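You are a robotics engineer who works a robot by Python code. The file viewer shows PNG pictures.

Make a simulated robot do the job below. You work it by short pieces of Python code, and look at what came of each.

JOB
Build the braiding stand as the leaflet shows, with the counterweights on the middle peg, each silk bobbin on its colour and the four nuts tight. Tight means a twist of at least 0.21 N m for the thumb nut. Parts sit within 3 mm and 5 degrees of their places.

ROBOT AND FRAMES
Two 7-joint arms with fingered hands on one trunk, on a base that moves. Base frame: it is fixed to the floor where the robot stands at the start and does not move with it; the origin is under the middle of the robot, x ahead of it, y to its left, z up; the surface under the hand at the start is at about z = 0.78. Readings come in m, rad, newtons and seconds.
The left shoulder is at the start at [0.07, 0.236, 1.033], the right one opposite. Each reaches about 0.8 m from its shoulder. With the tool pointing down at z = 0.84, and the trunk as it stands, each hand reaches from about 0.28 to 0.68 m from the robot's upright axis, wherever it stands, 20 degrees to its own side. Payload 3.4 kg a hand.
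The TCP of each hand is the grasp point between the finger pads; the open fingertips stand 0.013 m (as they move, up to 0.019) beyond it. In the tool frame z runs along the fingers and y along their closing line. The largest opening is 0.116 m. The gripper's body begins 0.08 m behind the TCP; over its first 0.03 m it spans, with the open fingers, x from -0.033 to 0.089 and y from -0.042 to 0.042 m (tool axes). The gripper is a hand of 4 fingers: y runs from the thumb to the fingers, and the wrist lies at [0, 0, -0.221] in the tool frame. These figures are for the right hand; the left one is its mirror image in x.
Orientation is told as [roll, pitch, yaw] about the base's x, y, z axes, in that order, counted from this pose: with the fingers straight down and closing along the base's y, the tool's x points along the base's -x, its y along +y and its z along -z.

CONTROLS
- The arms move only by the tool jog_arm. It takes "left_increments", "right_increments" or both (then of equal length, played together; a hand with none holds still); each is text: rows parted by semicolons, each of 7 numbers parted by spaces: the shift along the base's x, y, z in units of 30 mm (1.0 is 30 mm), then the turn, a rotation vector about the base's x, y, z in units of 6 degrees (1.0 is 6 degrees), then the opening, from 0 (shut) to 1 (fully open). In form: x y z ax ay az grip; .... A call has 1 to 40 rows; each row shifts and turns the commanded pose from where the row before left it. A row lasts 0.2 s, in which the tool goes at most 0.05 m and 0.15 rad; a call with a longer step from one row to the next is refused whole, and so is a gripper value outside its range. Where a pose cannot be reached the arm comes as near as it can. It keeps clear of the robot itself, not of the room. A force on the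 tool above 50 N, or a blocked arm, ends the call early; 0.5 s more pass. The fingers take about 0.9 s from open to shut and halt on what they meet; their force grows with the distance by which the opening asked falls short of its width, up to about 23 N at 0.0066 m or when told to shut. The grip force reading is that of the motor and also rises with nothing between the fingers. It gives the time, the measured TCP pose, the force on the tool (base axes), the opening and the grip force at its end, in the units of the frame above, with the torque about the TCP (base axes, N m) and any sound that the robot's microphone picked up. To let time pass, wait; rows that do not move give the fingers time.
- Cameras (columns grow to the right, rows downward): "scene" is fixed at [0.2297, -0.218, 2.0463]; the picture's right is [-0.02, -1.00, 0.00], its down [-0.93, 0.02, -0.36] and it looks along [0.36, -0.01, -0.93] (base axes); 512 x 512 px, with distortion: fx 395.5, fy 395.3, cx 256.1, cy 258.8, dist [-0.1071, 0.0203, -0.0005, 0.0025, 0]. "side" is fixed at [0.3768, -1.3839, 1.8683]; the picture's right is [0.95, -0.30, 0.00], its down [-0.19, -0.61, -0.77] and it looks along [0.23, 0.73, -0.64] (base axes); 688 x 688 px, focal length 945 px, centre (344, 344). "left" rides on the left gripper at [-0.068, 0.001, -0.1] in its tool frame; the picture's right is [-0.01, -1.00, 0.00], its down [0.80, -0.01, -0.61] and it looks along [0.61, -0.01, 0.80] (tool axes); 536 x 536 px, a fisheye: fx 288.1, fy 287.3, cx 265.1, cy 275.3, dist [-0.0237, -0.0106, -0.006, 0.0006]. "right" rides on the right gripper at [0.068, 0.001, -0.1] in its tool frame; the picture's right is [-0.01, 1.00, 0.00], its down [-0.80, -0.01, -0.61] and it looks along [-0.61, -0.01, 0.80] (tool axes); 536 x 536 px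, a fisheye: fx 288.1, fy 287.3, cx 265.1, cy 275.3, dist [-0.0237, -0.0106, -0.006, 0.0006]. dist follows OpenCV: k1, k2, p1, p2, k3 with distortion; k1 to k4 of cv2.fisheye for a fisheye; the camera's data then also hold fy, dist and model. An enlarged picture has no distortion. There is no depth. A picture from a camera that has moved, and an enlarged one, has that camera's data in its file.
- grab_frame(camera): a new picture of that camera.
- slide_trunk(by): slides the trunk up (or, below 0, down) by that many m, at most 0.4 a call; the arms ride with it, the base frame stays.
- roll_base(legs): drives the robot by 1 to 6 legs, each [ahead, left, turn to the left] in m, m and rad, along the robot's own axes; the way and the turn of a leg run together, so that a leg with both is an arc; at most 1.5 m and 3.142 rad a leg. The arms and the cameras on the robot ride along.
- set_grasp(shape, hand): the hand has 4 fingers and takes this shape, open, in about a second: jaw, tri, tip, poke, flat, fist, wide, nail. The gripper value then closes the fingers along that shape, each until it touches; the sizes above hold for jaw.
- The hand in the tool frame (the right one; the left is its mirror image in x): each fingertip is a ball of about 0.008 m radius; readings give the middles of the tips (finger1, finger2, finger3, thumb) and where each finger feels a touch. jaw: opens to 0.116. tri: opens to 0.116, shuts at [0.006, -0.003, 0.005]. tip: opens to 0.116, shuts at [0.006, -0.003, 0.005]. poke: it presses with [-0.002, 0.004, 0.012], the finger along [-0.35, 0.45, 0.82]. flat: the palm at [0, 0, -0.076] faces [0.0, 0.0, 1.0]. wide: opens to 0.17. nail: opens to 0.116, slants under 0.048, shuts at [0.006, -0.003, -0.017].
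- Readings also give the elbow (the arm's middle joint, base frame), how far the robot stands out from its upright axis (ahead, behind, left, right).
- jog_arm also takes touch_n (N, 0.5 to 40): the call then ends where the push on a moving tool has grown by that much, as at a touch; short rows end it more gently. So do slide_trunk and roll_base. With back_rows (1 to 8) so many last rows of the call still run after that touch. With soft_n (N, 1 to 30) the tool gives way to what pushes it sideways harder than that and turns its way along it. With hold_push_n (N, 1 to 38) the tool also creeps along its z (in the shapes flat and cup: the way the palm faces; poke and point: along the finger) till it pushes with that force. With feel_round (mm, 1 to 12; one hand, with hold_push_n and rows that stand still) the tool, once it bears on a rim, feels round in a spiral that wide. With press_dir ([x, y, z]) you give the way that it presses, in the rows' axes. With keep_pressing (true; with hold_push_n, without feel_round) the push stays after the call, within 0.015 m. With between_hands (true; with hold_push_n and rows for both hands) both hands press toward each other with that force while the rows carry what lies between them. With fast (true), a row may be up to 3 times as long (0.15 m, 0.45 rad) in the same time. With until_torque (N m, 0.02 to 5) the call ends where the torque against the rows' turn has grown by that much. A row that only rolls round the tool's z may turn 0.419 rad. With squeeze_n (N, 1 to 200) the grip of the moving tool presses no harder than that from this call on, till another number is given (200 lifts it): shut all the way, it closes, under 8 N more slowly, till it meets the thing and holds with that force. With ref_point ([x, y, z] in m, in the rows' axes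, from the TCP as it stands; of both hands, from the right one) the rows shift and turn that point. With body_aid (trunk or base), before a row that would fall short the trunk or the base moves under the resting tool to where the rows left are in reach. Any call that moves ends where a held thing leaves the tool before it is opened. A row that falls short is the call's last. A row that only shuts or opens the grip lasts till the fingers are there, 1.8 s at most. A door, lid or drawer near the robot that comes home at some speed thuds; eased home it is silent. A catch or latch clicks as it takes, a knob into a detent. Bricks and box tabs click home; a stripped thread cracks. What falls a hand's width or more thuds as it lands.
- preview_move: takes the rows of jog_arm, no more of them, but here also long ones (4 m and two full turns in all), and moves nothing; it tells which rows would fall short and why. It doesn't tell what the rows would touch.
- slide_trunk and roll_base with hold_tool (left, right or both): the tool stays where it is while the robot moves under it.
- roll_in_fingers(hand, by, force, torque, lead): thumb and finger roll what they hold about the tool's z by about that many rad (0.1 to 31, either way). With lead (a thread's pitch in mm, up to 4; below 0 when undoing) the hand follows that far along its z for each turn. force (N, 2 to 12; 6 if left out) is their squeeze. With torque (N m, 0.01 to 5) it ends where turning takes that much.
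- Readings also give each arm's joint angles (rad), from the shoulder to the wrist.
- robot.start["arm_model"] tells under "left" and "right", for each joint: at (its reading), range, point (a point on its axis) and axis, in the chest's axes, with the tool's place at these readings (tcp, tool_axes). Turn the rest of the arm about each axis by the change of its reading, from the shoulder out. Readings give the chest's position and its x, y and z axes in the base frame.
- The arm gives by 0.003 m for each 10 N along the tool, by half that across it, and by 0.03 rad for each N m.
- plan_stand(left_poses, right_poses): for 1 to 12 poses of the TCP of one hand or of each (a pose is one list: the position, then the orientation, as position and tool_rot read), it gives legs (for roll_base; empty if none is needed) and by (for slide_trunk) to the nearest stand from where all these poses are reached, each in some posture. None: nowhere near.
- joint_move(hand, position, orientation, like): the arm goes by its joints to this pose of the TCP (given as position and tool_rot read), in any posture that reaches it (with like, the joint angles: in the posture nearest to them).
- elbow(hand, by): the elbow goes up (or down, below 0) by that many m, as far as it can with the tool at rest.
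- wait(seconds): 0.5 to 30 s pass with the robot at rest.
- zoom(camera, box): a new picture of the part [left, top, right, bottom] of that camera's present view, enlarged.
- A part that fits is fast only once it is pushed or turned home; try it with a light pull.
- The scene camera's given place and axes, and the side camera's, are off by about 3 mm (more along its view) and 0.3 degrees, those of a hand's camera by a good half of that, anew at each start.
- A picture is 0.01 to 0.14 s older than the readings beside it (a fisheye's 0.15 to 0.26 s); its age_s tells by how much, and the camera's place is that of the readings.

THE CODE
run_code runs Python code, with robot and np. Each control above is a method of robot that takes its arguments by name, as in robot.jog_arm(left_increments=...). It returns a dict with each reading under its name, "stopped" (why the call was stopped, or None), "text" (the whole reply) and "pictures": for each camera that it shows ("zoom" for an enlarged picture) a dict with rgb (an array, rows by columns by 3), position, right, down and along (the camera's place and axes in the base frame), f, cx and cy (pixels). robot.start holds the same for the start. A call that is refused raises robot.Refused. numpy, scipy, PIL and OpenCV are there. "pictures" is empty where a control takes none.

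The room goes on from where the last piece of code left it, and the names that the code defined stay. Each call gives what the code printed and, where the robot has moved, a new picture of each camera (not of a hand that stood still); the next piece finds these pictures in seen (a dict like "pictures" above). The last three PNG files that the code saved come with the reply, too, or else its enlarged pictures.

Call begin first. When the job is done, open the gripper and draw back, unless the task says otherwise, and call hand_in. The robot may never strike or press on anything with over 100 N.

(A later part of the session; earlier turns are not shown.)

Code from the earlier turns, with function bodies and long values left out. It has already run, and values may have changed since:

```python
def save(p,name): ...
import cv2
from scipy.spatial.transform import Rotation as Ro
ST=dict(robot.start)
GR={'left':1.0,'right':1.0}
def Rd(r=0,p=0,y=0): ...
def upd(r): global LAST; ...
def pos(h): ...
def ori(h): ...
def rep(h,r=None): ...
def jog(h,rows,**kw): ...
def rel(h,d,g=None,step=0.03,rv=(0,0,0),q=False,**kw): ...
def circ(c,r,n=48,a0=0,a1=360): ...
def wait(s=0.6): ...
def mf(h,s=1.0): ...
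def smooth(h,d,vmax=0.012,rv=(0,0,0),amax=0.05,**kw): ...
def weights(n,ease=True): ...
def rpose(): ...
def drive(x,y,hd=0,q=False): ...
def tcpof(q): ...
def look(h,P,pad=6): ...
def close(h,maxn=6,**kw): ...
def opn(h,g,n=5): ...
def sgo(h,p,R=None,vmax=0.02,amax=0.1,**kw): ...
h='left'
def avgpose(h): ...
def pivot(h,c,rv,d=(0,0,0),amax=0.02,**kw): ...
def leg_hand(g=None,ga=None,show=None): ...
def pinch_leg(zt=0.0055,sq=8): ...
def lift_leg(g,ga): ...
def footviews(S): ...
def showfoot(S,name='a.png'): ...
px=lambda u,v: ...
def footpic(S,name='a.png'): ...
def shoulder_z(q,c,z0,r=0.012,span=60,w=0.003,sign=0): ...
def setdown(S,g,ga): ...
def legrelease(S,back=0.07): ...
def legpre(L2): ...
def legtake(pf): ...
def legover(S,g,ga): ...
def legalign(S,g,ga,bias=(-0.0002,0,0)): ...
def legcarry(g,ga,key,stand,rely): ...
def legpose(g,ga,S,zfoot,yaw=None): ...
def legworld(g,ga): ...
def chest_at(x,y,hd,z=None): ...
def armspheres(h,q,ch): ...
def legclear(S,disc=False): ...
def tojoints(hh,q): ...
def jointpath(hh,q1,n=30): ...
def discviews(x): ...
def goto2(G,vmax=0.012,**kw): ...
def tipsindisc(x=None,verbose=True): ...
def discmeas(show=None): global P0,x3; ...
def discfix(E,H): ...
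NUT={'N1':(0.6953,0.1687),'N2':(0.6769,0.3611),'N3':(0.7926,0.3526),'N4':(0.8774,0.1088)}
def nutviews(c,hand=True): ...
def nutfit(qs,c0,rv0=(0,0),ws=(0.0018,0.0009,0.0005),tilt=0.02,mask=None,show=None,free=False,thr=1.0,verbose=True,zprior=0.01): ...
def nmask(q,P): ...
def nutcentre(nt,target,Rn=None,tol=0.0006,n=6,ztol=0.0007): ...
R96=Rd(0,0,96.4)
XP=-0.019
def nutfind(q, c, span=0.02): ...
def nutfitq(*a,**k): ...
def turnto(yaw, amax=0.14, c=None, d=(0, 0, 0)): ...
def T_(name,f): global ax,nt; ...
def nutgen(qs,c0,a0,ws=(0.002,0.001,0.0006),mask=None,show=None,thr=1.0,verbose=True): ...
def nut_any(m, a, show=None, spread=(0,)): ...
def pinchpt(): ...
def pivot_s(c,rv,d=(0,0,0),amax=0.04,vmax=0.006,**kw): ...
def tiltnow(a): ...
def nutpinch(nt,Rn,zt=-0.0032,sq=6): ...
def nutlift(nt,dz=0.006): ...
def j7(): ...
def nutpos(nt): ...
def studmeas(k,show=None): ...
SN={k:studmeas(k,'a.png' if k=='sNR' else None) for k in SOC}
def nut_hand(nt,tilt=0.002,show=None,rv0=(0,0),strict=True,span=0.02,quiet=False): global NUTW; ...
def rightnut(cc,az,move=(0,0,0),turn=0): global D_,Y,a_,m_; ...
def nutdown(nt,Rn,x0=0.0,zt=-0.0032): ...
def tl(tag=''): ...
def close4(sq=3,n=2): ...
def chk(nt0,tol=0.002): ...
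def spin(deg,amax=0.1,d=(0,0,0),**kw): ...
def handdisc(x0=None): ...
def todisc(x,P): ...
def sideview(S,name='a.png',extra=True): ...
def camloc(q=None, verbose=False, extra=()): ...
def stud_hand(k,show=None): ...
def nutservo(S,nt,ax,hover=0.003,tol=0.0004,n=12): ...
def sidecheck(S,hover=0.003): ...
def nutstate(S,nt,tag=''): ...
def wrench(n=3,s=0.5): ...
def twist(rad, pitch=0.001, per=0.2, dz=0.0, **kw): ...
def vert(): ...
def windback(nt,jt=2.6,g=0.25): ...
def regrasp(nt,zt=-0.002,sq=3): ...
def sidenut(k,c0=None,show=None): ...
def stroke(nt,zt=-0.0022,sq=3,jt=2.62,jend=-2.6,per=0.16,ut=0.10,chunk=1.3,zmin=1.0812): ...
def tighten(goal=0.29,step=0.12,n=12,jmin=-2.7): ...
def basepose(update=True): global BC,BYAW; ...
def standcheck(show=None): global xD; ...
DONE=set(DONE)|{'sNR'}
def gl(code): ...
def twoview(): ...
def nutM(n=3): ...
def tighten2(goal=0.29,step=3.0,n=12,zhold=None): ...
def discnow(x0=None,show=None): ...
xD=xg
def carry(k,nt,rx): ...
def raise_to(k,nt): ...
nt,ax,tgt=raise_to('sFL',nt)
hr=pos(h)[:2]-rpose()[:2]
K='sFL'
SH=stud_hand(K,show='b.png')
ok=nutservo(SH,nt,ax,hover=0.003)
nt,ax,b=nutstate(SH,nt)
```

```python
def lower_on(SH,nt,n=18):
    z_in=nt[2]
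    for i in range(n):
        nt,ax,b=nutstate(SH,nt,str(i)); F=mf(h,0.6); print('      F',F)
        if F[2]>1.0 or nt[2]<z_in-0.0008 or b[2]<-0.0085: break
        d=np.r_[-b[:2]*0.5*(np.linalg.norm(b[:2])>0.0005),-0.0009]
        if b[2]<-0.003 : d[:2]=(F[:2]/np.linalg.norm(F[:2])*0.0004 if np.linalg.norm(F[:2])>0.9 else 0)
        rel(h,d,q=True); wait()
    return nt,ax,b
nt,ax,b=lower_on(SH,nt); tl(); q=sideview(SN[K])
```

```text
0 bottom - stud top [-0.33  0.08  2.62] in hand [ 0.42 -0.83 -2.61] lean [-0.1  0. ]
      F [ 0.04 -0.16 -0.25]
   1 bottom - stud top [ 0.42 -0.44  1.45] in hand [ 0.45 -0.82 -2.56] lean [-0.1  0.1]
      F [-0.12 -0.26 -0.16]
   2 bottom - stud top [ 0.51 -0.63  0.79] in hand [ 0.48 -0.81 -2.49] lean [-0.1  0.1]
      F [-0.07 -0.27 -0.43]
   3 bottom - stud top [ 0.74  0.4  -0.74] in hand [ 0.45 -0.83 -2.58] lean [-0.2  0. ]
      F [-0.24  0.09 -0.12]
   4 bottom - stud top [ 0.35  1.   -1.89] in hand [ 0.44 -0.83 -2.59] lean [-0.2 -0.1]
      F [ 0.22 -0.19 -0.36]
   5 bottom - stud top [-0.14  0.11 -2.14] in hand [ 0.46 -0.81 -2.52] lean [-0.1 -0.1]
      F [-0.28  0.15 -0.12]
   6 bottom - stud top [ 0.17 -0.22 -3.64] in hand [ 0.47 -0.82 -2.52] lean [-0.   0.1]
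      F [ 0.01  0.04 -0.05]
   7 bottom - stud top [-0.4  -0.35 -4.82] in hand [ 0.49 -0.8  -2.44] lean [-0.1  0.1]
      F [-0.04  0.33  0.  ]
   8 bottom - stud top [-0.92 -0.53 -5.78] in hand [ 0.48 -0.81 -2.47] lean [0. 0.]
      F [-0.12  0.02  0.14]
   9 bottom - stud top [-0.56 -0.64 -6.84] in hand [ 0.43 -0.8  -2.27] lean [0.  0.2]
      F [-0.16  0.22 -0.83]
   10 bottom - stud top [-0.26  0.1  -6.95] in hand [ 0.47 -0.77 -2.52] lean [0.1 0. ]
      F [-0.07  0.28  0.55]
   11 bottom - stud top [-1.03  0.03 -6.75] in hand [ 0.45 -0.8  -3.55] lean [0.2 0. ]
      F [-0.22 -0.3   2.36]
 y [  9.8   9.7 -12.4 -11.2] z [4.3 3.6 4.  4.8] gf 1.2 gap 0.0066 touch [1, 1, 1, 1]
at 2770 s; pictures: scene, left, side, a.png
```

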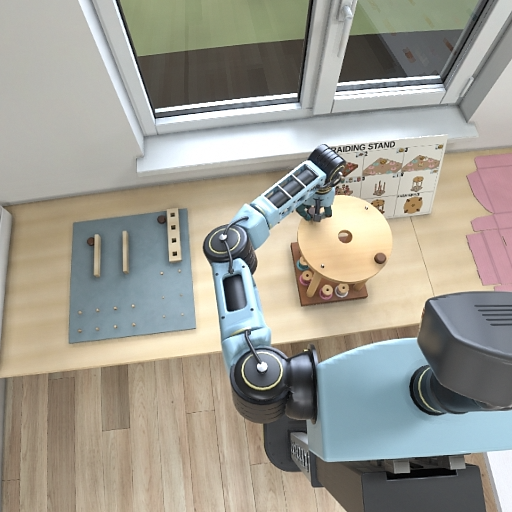

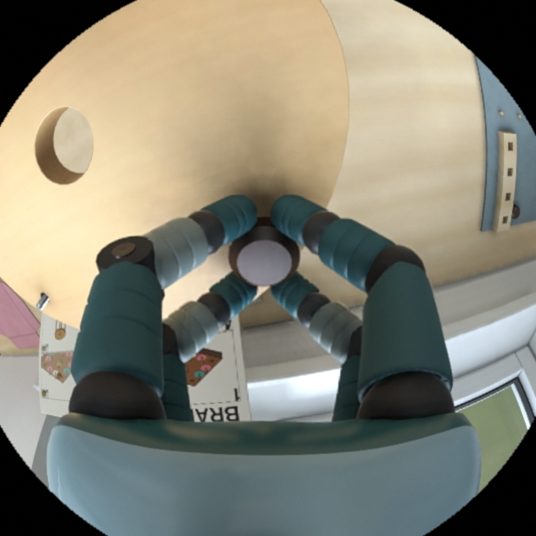

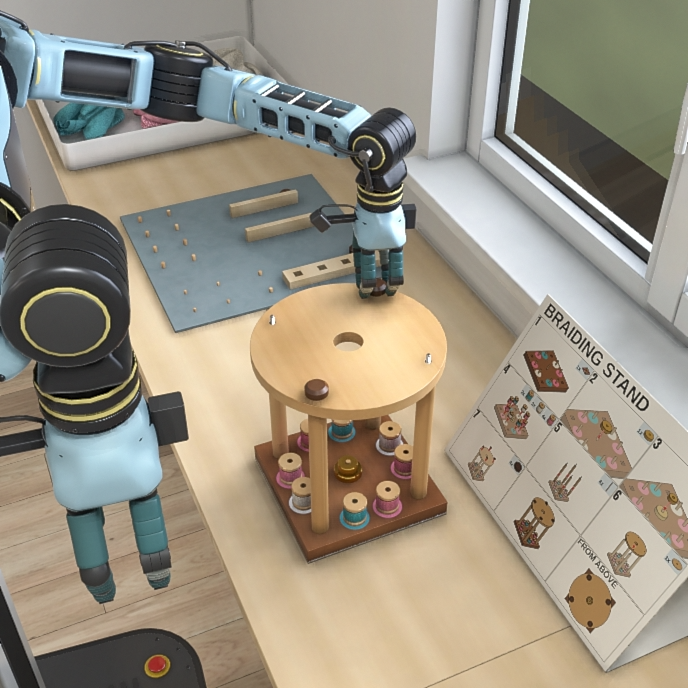

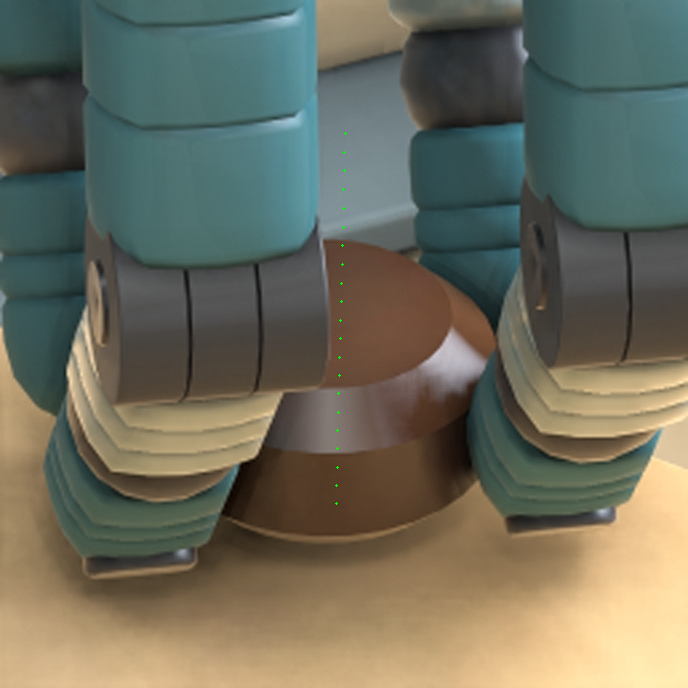

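```python
def turn_on(jend=-2.6,per=0.16,ut=0.10,chunk=1.3,zmin=1.0812,push=False):
    z0=pos(h)[2]; j0=j7(); F=np.zeros(3); out=[]
    while j7()>jend+0.1:
        a=min(chunk,j7()-jend); zt_=max(z0-0.001*(j0-j7())/2/np.pi,zmin); dz=float(np.clip(zt_-pos(h)[2],-0.0008,0.0008))*0.5
        if F[2]>(3.0 if push else 1.2): dz=0.0004
        r=twist(a,per=per,dz=dz,until_torque=ut); F,M=wrench(1); out.append('[%.1f F %s Mz %.2f/%.2f z %.1f]'%(j7(),F.round(1),M[2],r['left_moment'][2],(pos(h)[2]-1.08)*1e3))
        if r['stopped'] or M[2]>ut: print('  ',*out,r['stopped']); return True
        if np.linalg.norm(F[:2])>1.8: rel(h,np.r_[F[:2]/np.linalg.norm(F[:2])*0.0006,0],q=True)
    print('  ',*out); return False
def above(k,nt):
    opn(h,0.25); wait(); nt,ax=nut_hand(nt,quiet=True); q,x=camloc(); T,R=tcpof(q); top=T+R@nt
    print('   top above seat: arm %.2f, hand cam %.2f'%((nutpos(nt)[2]-1.0818)*1e3,(top[2]-xD[2]-0.016)*1e3),end=''); q=sidenut(k,c0=np.r_[SN[k][:2],top[2]]); return nt,top[2]-xD[2]-0.016,q
def regrasp(nt,zt=-0.002,sq=3):
    for k in range(5):
        wait(0.5); nt,ax=nut_hand(nt,quiet=True); e=nt-[0,0,zt]
        if (np.linalg.norm(e[:2])<0.0007 and abs(e[2])<0.0006) or k==4: break
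        assert np.linalg.norm(e)<0.006
        e=e*(0.6 if np.linalg.norm(e)<0.002 else 1); r=rel(h,ori(h)@e,step=0.005,q=True,touch_n=3); nt=nt-e
    assert np.linalg.norm(e)<0.002
    opn(h,0.17,n=2)
    for i in range(2): jog(h,[[0,0,0,0,0,0,0]]*4,squeeze_n=sq)
    return nt
def windback(nt,jt=2.6,g=0.25):
    if abs(GR[h]-g)>0.001: opn(h,g)
    tp=np.array(ST['left_fingertips'])
    assert np.all(abs(tp[:,1])>0.017) and not any(v is not None for v in (LAST.get('left_touch') or [])),'a finger stays on the nut'
    d=jt-j7(); n=int(np.ceil(abs(d)/0.3)); w=weights(n)
    r=jog(h,[[0,0,0,0,0,np.degrees(d)*k/6,GR[h]] for k in w],touch_n=3); assert not r['stopped'],r['stopped']
close4(2); hit=turn_on(push=True); nt,gap,q=above(K,nt)
if not hit:
    windback(nt); nt=regrasp(nt,zt=-0.0025); hit=turn_on(); nt,gap,q=above(K,nt)
save(q,'a.png')
```

```text
held y [  9.8   9.8 -10.7  -9.9] z [4.3 3.  4.9 4.1] gf 1.5 gap 0.0079 touch [1, 1, 1, 1] 
   [1.0 F [ 0.1  0.8 -3.3] Mz 0.02/0.04 z 3.2] [-0.3 F [-0.4  0.4 -0.7] Mz 0.06/0.07 z 1.9] [-1.6 F [-0.4 -0.3 -1.3] Mz 0.01/-0.01 z 3.0] [-2.6 F [-0.2  0.1  1.2] Mz 0.03/0.02 z 0.5]
   top above seat: arm 4.05, hand cam 3.56   side: across -0.61, above seat 3.29
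   [1.3 F [-0.7  0.1  0.1] Mz 0.02/0.09 z 1.6] [0.0 F [-0.5 -0.6 -0.2] Mz -0.01/0.04 z 1.4] [-1.3 F [-1.4 -1.  -1.4] Mz 0.00/0.02 z 3.1] [-2.6 F [ 0.2  0.  -3.3] Mz 0.01/0.03 z 3.5]
   top above seat: arm 2.23, hand cam 2.80   side: across -0.54, above seat 2.59
at 2812 s; pictures: scene, left, side, a.png
```

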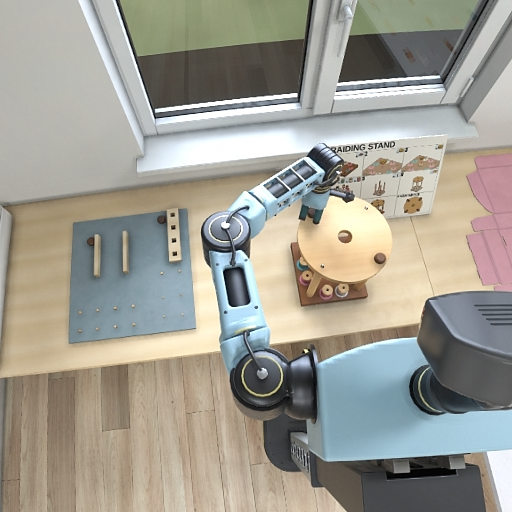

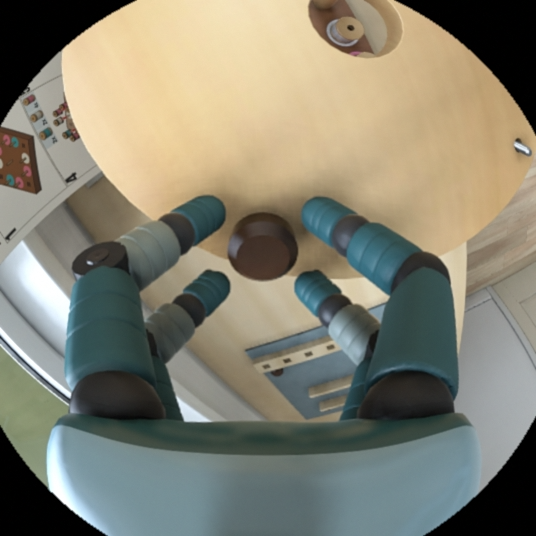

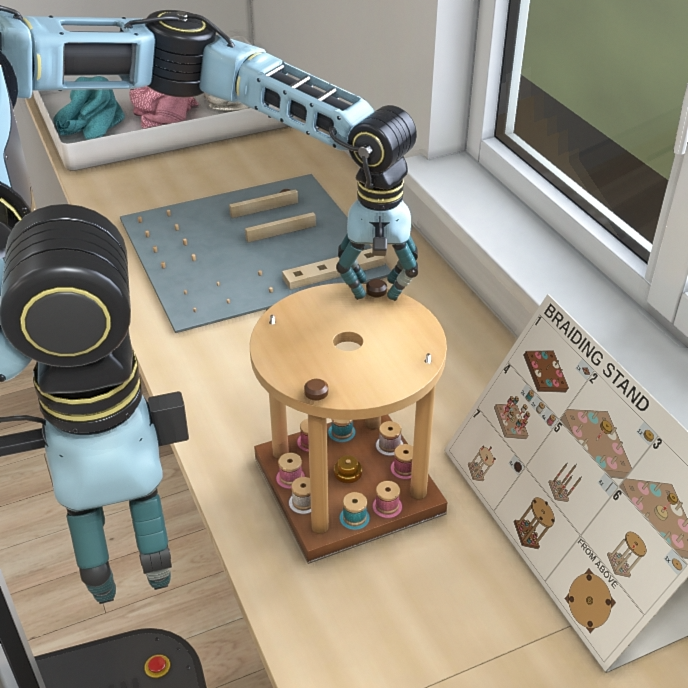

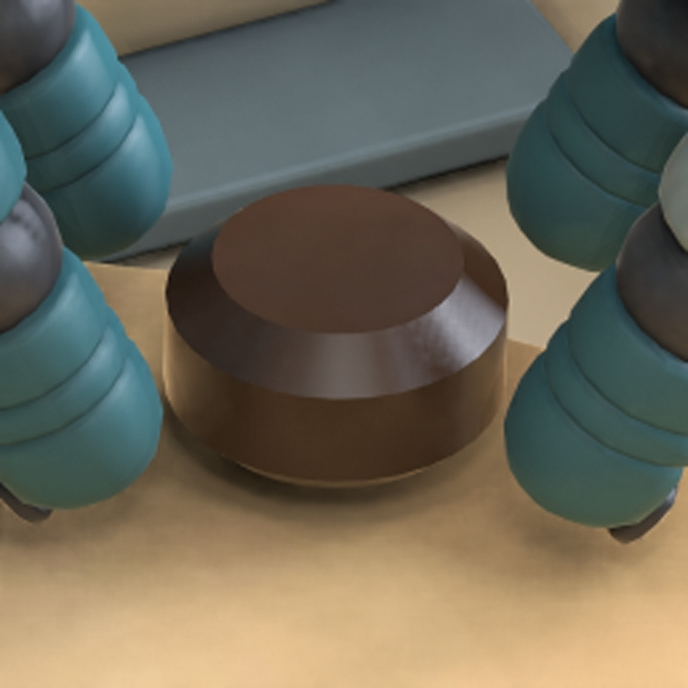

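```python
def turn_on(jend=-2.6,per=0.16,ut=0.10,chunk=1.3,zmin=1.0805,push=False):
    z0=pos(h)[2]; j0=j7(); F=np.zeros(3); out=[]
    while j7()>jend+0.1:
        a=min(chunk,j7()-jend); zt_=max(z0-0.001*(j0-j7())/2/np.pi,zmin); dz=float(np.clip(zt_-pos(h)[2],-0.0008,0.0008))*0.5
        if F[2]>(3.0 if push else 1.5): dz=0.0004
        if F[2]<-1.0: dz=-0.0006
        r=twist(a,per=per,dz=dz,until_torque=ut); F,M=wrench(2); out.append('[%.1f F %s Mz %.2f/%.2f z %.1f]'%(j7(),F.round(1),M[2],r['left_moment'][2],(pos(h)[2]-1.08)*1e3))
        if r['stopped'] or M[2]>ut*0.85: print('  ',*out,r['stopped']); return True
        if np.linalg.norm(F[:2])>1.8: rel(h,np.r_[F[:2]/np.linalg.norm(F[:2])*0.0006,0],q=True)
    print('  ',*out); return False
def rundown(k,nt,gap,nmax=5):
    for i in range(nmax):
        windback(nt); slow=gap<0.0013; nt=regrasp(nt,zt=-0.0016 if slow else -0.0025)
        hit=turn_on(per=0.08,chunk=0.75,ut=0.09) if slow else turn_on()
        if hit: twist(-0.05,pitch=0,per=0.05)
        nt,gap,q=above(k,nt)
        if hit or gap<-0.0004: break
    save(q,'a.png'); return nt,gap,hit
nt,gap,hit=rundown(K,nt,gap,4)
```

```text
[1.3 F [-0.4 -1.1  0.1] Mz 0.03/0.04 z 1.4] [0.0 F [ 0.  -0.1  0.1] Mz -0.02/0.04 z 1.1] [-1.3 F [-0.4 -0.6 -1.9] Mz 0.04/0.05 z 1.9] [-2.6 F [-0.1  0.  -0. ] Mz 0.04/0.01 z 1.7]
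   top above seat: arm 1.62, hand cam 2.03   side: across -0.52, above seat 1.79
   [1.3 F [-0.4 -1.1  0.1] Mz 0.05/0.03 z 1.2] [0.0 F [-0.9 -1.6 -0.1] Mz 0.04/0.01 z 0.9] [-1.3 F [-0.1  0.   0.1] Mz 0.02/-0.02 z 1.3] [-2.6 F [ 0.1 -0.  -0. ] Mz 0.01/0.05 z 0.2]
   top above seat: arm 1.56, hand cam 1.37   side: across -0.53, above seat 0.98
   [1.3 F [ 0.6 -0.2  0.1] Mz 0.02/0.00 z 0.1] [0.0 F [-0.2  0.  -0.1] Mz 0.06/0.05 z -0.1] [-1.3 F [-0.5 -0.1  0. ] Mz 0.04/0.02 z -0.2] [-2.6 F [ 0.7 -0.4 -0. ] Mz 0.14/0.12 z 0.5] stopped in row 9 (left hand): the torque grew by the amount asked; the commanded pose is now the measured one
   top above seat: arm 0.93, hand cam 0.48   side: across -0.48, above seat 0.24
at 2891 s; pictures: scene, left, side, a.png
```

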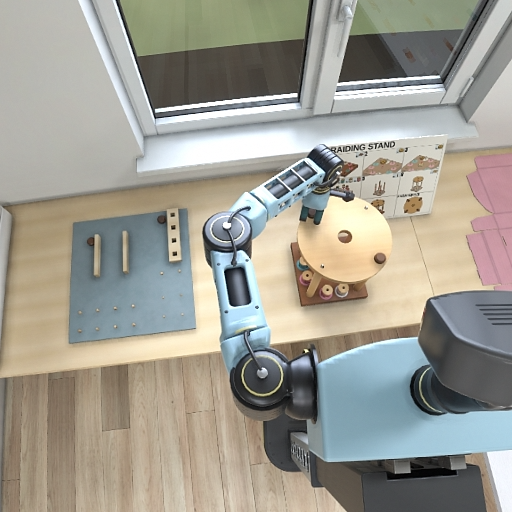

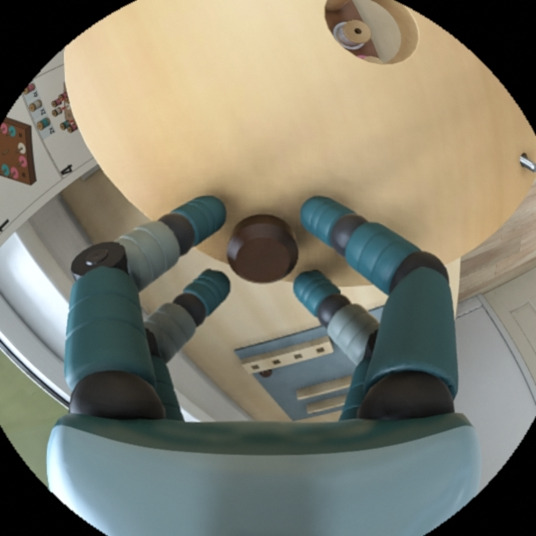

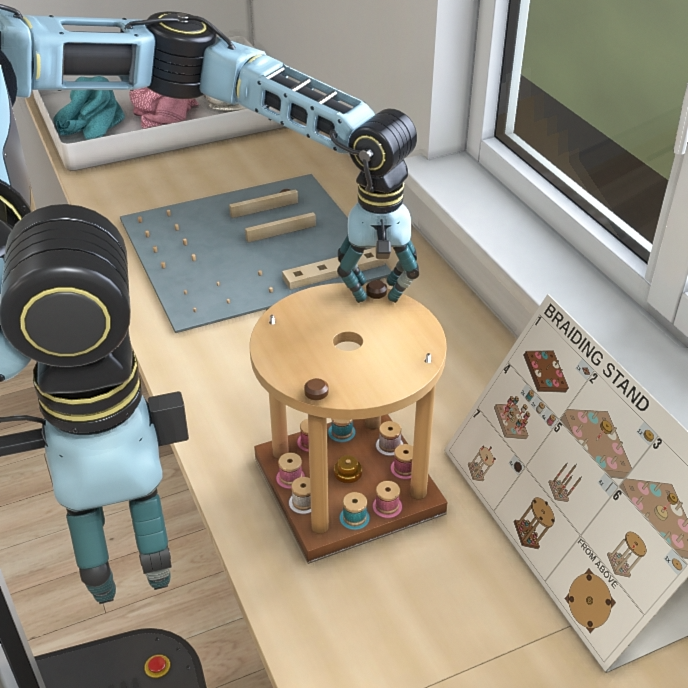

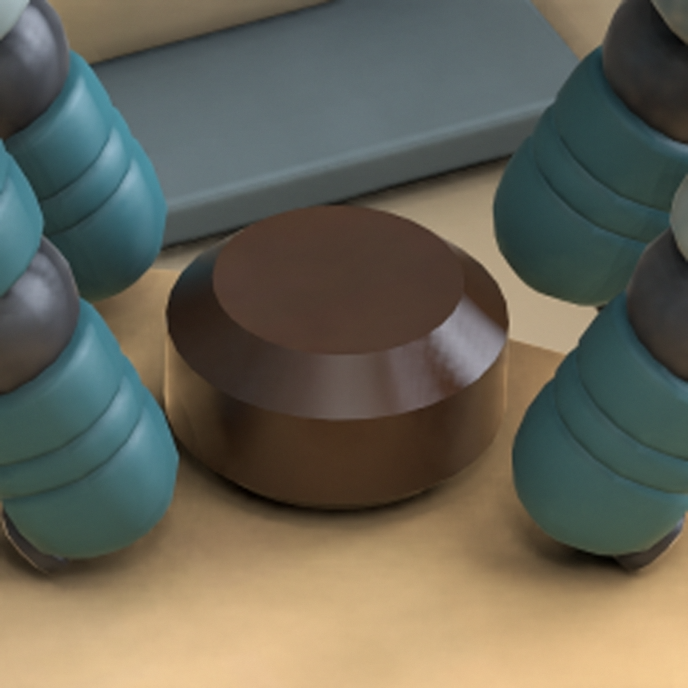

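```python
def pinch_nut(top,yaw):
    # from above the nut, fingers open
    Rn=Rd(0,0,yaw); assert pos(h)[2]>1.096
    if abs(GR[h]-0.33)>0.001: opn(h,0.33)
    d=np.degrees(Ro.from_matrix(Rn@ori(h).T).as_rotvec())[2]
    sgo(h,top-Rn@np.array([XP,0,0.019]),Rn,vmax=0.01,amax=0.15); wait()
    nt=ori(h).T@(top-pos(h)); nt,ax=nut_hand(nt); assert np.linalg.norm(nutpos(nt)-top)<0.005
    nt=nutcentre(nt,np.array([XP,0,0.008]),Rn,ztol=0.003,tol=0.0012,n=3)
    nt=nutcentre(nt,np.array([XP,0,-0.0018]),Rn,tol=0.0006,ztol=0.0006,n=6)
    assert np.linalg.norm(nt-[XP,0,-0.0018])<0.0018
    for s_ in (4,200):
        close(h,squeeze_n=s_); F,M=nutM(2); print('   ',s_,F.round(2),M.round(3),pos(h)); assert np.linalg.norm(F[:2])<3
    return nt
def ease():
    for i in range(10):
        F,M=nutM(3); print('   ease j7',j7(),F.round(2),M.round(3))
        if M[2]<0.045: break
        c=pos(h)+ori(h)@np.array([XP,0,0.004]); d=np.zeros(3)
        if np.linalg.norm(F[:2])>1.0: d[:2]=F[:2]/np.linalg.norm(F[:2])*0.0004
        pivot_s(c,[0,0,2.0 if M[2]>0.15 else 1.2],d=d,amax=0.02)
def letgo():
    jog(h,[[0,0,0,0,0,0,0]]*3,squeeze_n=2); opn(h,0.33); tl('   open'); F,M=wrench(1); print('   ',F,M); assert np.linalg.norm(F)<3
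    r=rel(h,[0,0,0.03],touch_n=3,q=True); assert not r['stopped']
top=nutpos(nt); DONE.add(K)
rel(h,[0,0,0.02],q=True,touch_n=3); windback(nt,0.9,0.33)
nt=pinch_nut(top,np.degrees(ST['left_tool_rot'][2]))
log=tighten2(goal=0.29,n=14); xg=discnow(); twoview()
```

```text
L t 2898.7 p [ 0.7402 -0.398   1.1024] rot [-0.3 -0.3 91. ] F [-0.6, 0.0, 0.2] M [0.02, -0.01, 0.01] gap 0.0384 gf 0.0  
   nut in hand [-16.01  -1.55  20.51] lean [0.4 0.4] 135 / 138 mad 0.21
   nut in hand [-15.84  -1.57  20.46] lean [0.4 0.4] 134 / 137 mad 0.19
   nut in hand [-20.11   0.42   6.28] lean [0.3 0.5] 133 / 139 mad 0.24
   nut in hand [-20.08   0.39   6.13] lean [0.3 0.5] 135 / 138 mad 0.22
   nut in hand [-19.29   0.04  -1.13] lean [0.3 0.4] 132 / 139 mad 0.24
   nut in hand [-18.36  -0.68  -1.6 ] lean [0.4 0.4] 129 / 137 mad 0.24
   nut in hand [-19.43  -0.49  -1.16] lean [0.3 0.4] 130 / 137 mad 0.23
   nut in hand [-19.6   -0.24  -1.83] lean [0.3 0.4] 129 / 138 mad 0.22
   nut in hand [-19.88   1.2   -1.89] lean [0.4 0.4] 131 / 137 mad 0.19
   tips [[-0.0185, 0.0223, 0.0034], [0.0192, 0.0068, 0.0041], [0.0193, -0.007, 0.0035], [-0.0187, -0.0193, 0.0052]] touch [[-0.0182, 0.0169, 0.0045], None, None, [-0.0192, -0.0129, 0.0039]] gap 0.0163 gf 4.3
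    4 [-0.26 -0.08 -0.16] [ 0.023 -0.001  0.015] [ 0.7421 -0.4027  1.0799]
   tips [[-0.019, 0.0203, 0.0038], [0.0187, 0.0044, 0.0032], [0.0193, -0.0057, 0.0027], [-0.0179, -0.0186, 0.0032]] touch [[-0.018, 0.0153, 0.004], None, None, [-0.019, -0.0125, 0.004]] gap 0.0165 gf 22.8
    200 [-0.44  0.18  0.1 ] [-0.048  0.073 -0.023] [ 0.7423 -0.4028  1.0795]
   j7 0.857 F [-1.01 -1.76 -0.15] M [-0.013  0.046  0.048] c [ 0.7421 -0.3822  1.0797] tips [[-19.0, 20.3, 3.8], [-18.6, -17.5, 4.0]]  []
   j7 0.812 F [-0.11 -0.57 -0.22] M [0.006 0.013 0.112] c [ 0.7432 -0.3839  1.0802] tips [[-19.0, 20.3, 3.8], [-18.6, -17.5, 4.0]]  []
   j7 0.759 F [-1.21  0.36 -0.17] M [-0.022  0.011  0.136] c [ 0.7425 -0.3832  1.0799] tips [[-19.0, 20.3, 3.8], [-18.0, -17.1, 3.7]]  []
   j7 0.712 F [-0.86  0.18  0.13] M [-0.036 -0.02   0.127] c [ 0.7426 -0.3841  1.0796] tips [[-19.1, 20.5, 4.1], [-18.0, -17.1, 3.7]]  []
   j7 0.661 F [-2.03 -2.09  0.23] M [-0.019 -0.     0.089] c [ 0.7424 -0.3829  1.0796] tips [[-19.1, 20.5, 4.1], [-19.1, -17.9, 3.7]]  []
   j7 0.618 F [-1.51 -1.03 -0.05] M [-0.008 -0.033  0.108] c [ 0.742  -0.3829  1.0801] tips [[-19.1, 20.5, 4.1], [-19.1, -17.9, 3.7]]  []
   j7 0.571 F [-1.9  -0.59 -0.12] M [-0.059 -0.015  0.133] c [ 0.7427 -0.384   1.0806] tips [[-19.1, 20.5, 4.1], [-19.1, -17.9, 3.7]]  []
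   j7 0.518 F [-1.8   0.73  0.03] M [-0.06  -0.054  0.166] c [ 0.7421 -0.3831  1.0787] tips [[-19.1, 20.5, 4.1], [-19.1, -17.9, 3.7]]  []
   j7 0.475 F [-1.43  0.34  0.1 ] M [-0.05  -0.052  0.133] c [ 0.7412 -0.3834  1.0805] tips [[-19.1, 20.5, 4.1], [-19.1, -17.9, 3.7]]  []
   j7 0.431 F [-0.48  0.63 -0.02] M [-0.066 -0.035  0.196] c [ 0.7414 -0.3841  1.0797] tips [[-19.1, 20.5, 4.1], [-19.1, -17.9, 3.7]]  []
   j7 0.372 F [-2.13 -1.67  0.61] M [-0.043 -0.042  0.196] c [ 0.7411 -0.3818  1.0775] tips [[-19.1, 20.5, 4.1], [-19.1, -17.9, 3.7]]  []
   j7 0.328 F [-1.94 -0.05  0.05] M [-0.064 -0.044  0.2  ] c [ 0.7425 -0.3821  1.0798] tips [[-19.1, 20.5, 4.1], [-19.1, -17.9, 3.7]]  []
   j7 0.278 F [ 0.17 -1.72  1.24] M [-0.058 -0.062  0.173] c [ 0.7406 -0.3812  1.0795] tips [[-19.1, 20.5, 4.1], [-19.1, -17.9, 3.7]]  []
   j7 0.23 F [-0.79  0.01  0.19] M [-0.043 -0.024  0.222] c [ 0.741  -0.3818  1.0796] tips [[-19.1, 20.5, 4.1], [-18.6, -17.5, 3.9]]  []
disc c [ 0.6718 -0.469   1.0658] tilt [0.02 0.13] yaw 5.86 n 243 res 0.4
   disc off base centre [-0.12 -0.34] yaw off -0.4 height 0.03
at 2953 s; pictures: scene, left, side, a.png
```

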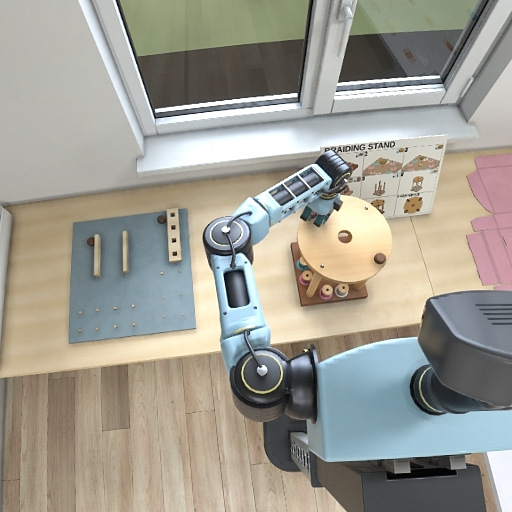

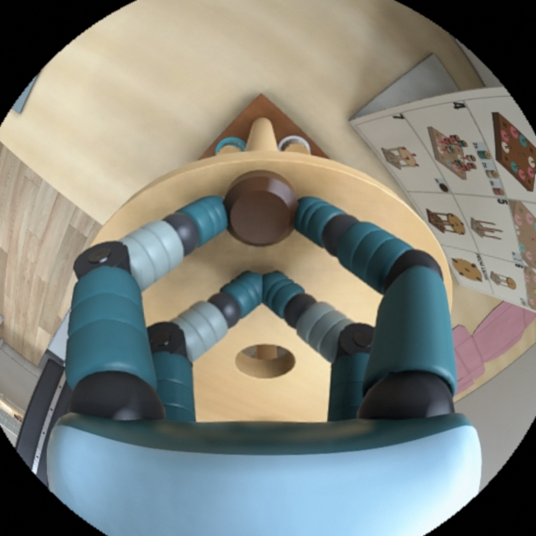

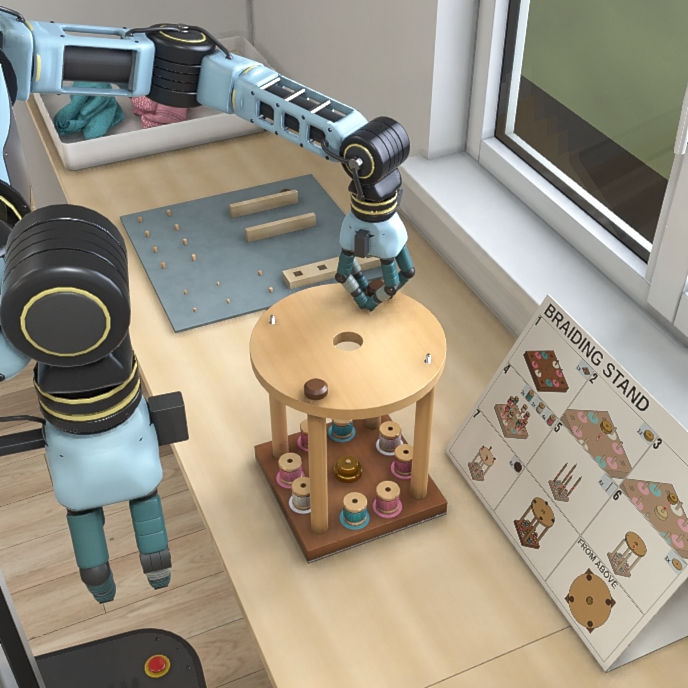

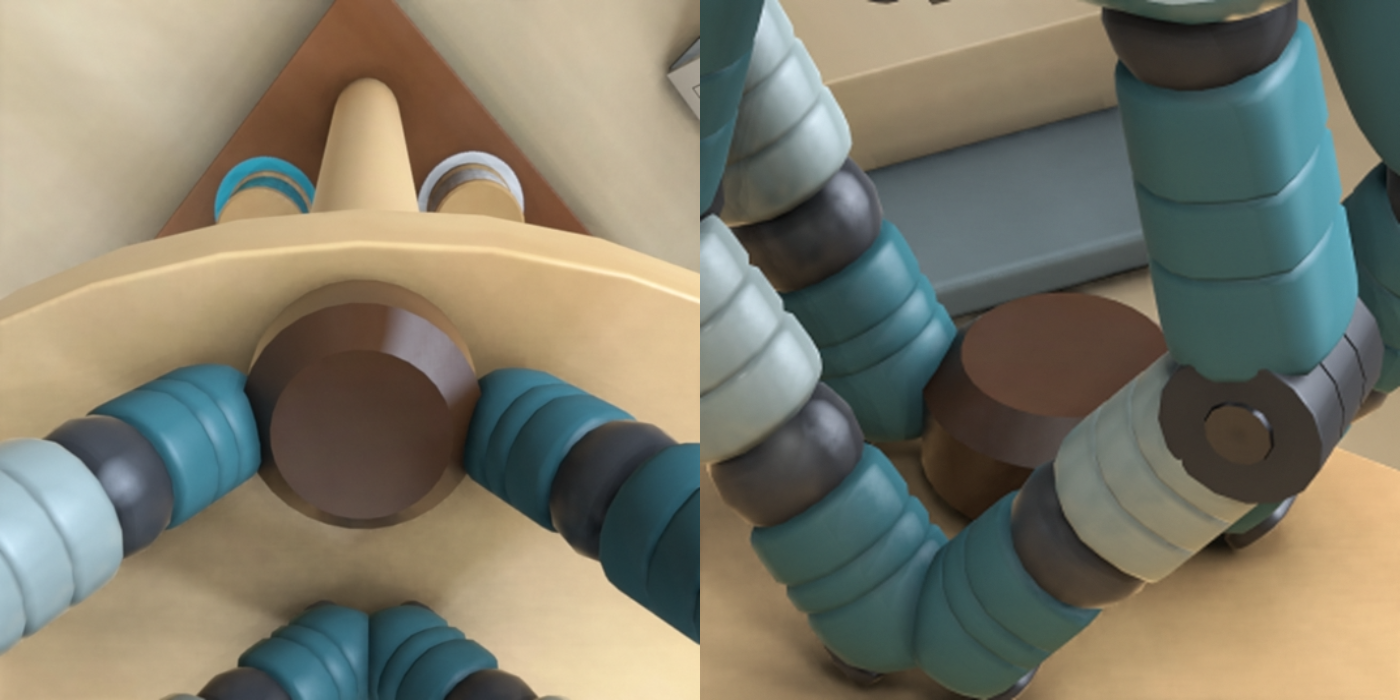

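```python
log=tighten2(goal=0.315,n=12,step=4.0); print(nutM(8)); xg=discnow(); basepose(update=False); twoview()
```

```text
j7 0.168 F [-0.86 -1.03  0.04] M [-0.05  -0.01   0.215] c [ 0.742  -0.3828  1.0802] tips [[-19.1, 20.5, 4.1], [-18.6, -17.5, 3.9]]  []
   j7 0.098 F [ 1.03 -0.15 -0.06] M [-0.042 -0.037  0.245] c [ 0.7407 -0.3828  1.0797] tips [[-19.1, 20.5, 4.1], [-18.6, -17.5, 3.9]]  []
   j7 0.03 F [-0.43 -0.32  1.25] M [-0.03  -0.023  0.23 ] c [ 0.7392 -0.3832  1.0792] tips [[-19.1, 20.5, 4.1], [-18.6, -17.5, 3.9]]  []
   j7 -0.033 F [0.08 0.48 0.91] M [-0.028 -0.022  0.247] c [ 0.7406 -0.3841  1.0795] tips [[-19.1, 20.5, 4.1], [-18.6, -17.5, 3.9]]  []
   j7 -0.108 F [-1.62 -1.34 -0.18] M [-0.056  0.004  0.28 ] c [ 0.7418 -0.3834  1.079 ] tips [[-19.1, 20.5, 4.1], [-18.6, -17.5, 3.9]]  []
   j7 -0.169 F [-1.04  0.81 -0.05] M [-0.043 -0.005  0.298] c [ 0.7404 -0.3827  1.0792] tips [[-19.1, 20.5, 4.1], [-18.6, -17.5, 3.9]]  []
   j7 -0.243 F [-0.71  0.57  0.83] M [-0.015  0.002  0.312] c [ 0.7416 -0.3829  1.0799] tips [[-19.1, 20.5, 4.1], [-18.6, -18.3, 4.0]]  []
   j7 -0.309 F [-1.32  0.54 -0.07] M [-0.038  0.02   0.329] c [ 0.741  -0.3846  1.0786] tips [[-19.1, 20.5, 4.1], [-18.6, -18.3, 4.0]]  []
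(array([-1.3362,  0.5913,  0.06  ]), array([-0.0289,  0.0145,  0.3167]))
disc c [ 0.6718 -0.4691  1.0658] tilt [0.04 0.11] yaw 5.9 n 252 res 0.47
   disc off base centre [-0.09 -0.42] yaw off -0.36 height 0.0
   base moved in all [0.96 0.45 0.  ] deg -0.04 n 345 mad 0.10
at 2985 s; pictures: scene, left, side, a.png
```

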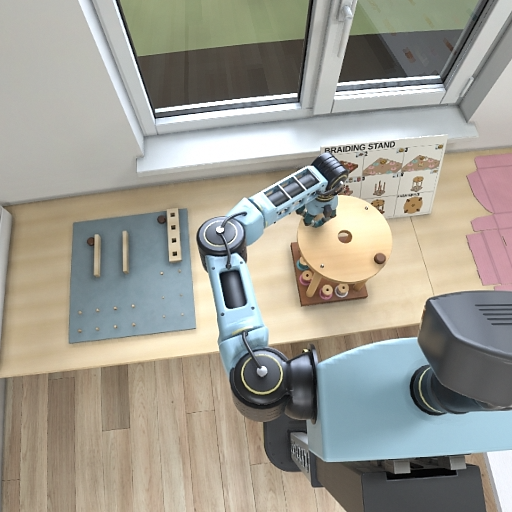

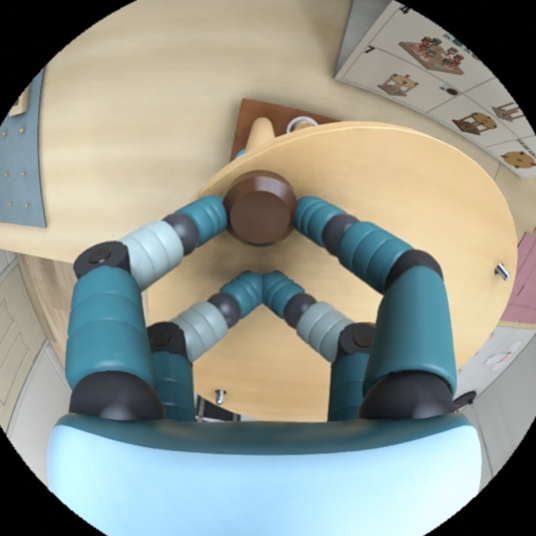

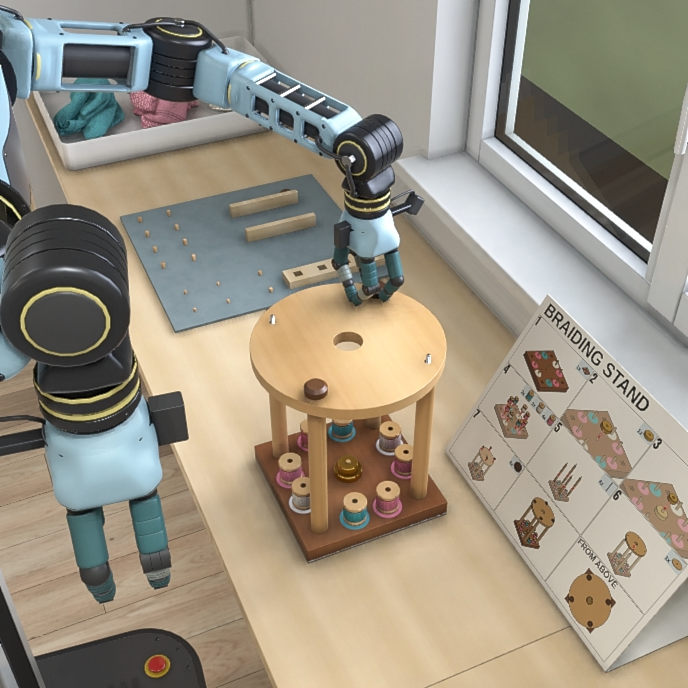

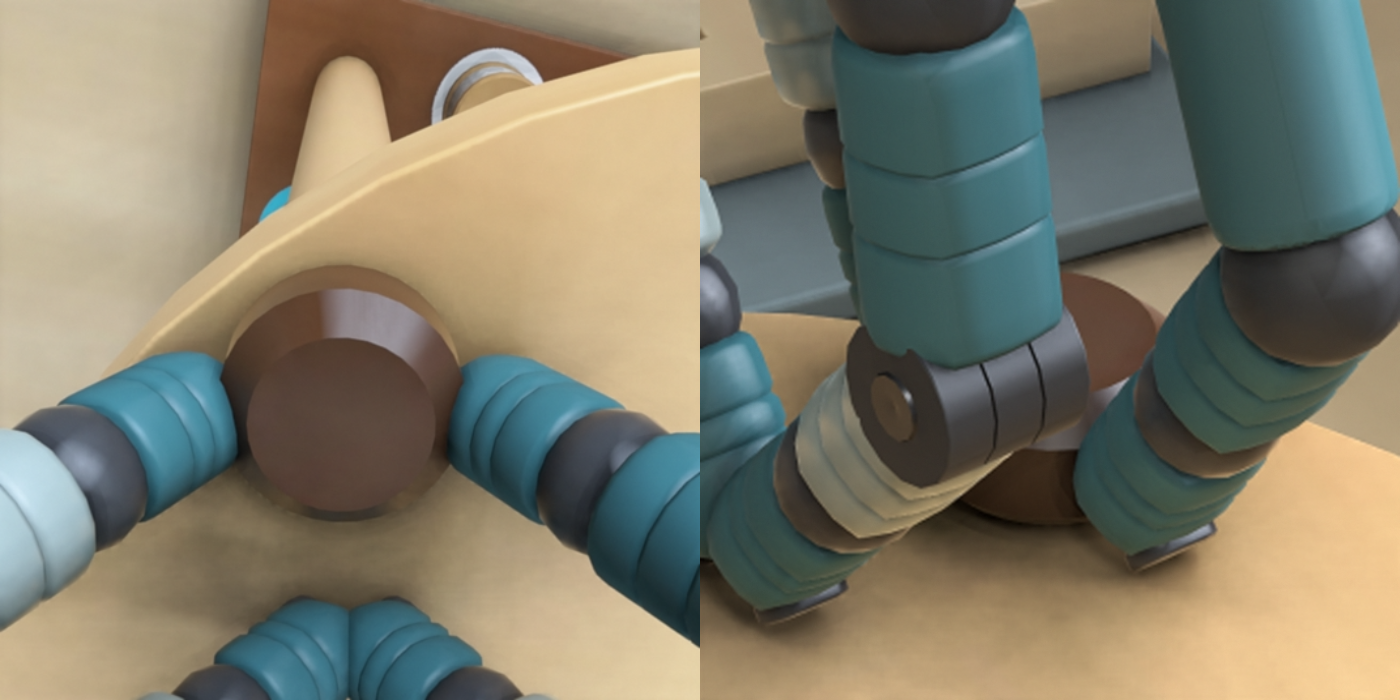

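```python
ease(); letgo()
sgo(h,np.r_[rpose()[0]+0.55,rpose()[1]+0.075,1.135],R96); print(j7())
hr=pos(h)[:2]-rpose()[:2]; drive(0.765-hr[0],0.375-hr[1]); rep(h); standcheck()
r=upd(robot.slide_trunk(by=-0.27,touch_n=6)); rep(h)
c=np.r_[NUT['N3'],0.804]; sgo(h,c+[0,0.019,0.05],R96,vmax=0.008); wait()
nt=ori(h).T@(c-pos(h)); nt,ax=nut_hand(nt,strict=False); print(nutpos(nt)); q=look(h,np.vstack([circ(c,0.05)[0]])); save(cv2.resize(q['rgb'],(800,800)),'a.png')
```

```text
ease j7 -0.311 [-1.39  0.73 -0.06] [-0.039  0.     0.266]
   ease j7 -0.276 [0.59 1.62 0.39] [-0.039  0.016  0.131]
   ease j7 -0.26 [0.18 0.42 1.25] [-0.04 -0.03  0.08]
   ease j7 -0.248 [-0.39 -0.2   0.09] [-0.02   0.007  0.031]
   open y [ 28.   27.4 -27.2 -27.9] z [5.1 5.  5.8 4.7] gf 0.1 gap 0.0383 touch [0, 0, 0, 0] 
    [-0.4  -0.02  0.7 ] [-0.02  0.01  0.01]
L t 3003.7 p [ 0.7459 -0.3854  1.1336] rot [-0.1 -0.2 96.7] F [1.0, 0.4, 0.0] M [-0.01, -0.04, -0.01] gap 0.0381 gf 0.1  
1.004
robot [0.2087 0.3157 0.013 ] 
L t 3008.1 p [0.7588 0.3931 1.1339] rot [-0.2 -0.3 96.9] F [0.0, -0.5, 0.0] M [0.06, -0.01, -0.01] gap 0.0381 gf 0.0  
   base moved in all [0.96 0.44 0.  ] deg -0.04 n 344 mad 0.11
disc c [ 0.6719 -0.469   1.0658] tilt [0.05 0.1 ] yaw 5.94 n 250 res 0.34
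   disc off base centre [-0.16 -0.33] yaw off -0.23 height -0.01
L t 3025.6 p [0.7581 0.3939 0.8638] rot [-0.2 -0.2 96.9] F [-0.2, -0.2, 1.7] M [-0.04, 0.03, 0.0] gap 0.0381 gf 0.1  
L t 3027.9 p [0.7933 0.3723 0.8548] rot [ 0.2 -0.3 96.4] F [-0.3, -0.1, -0.9] M [0.02, 0.02, 0.0] gap 0.0381 gf 0.0  
   nut in hand [20.71 -0.14 49.38] lean [ 0.4 -0.2] 133 / 137 mad 0.23
[0.7956 0.3518 0.8054]
at 3028 s; pictures: scene, right, left, side, a.png
```

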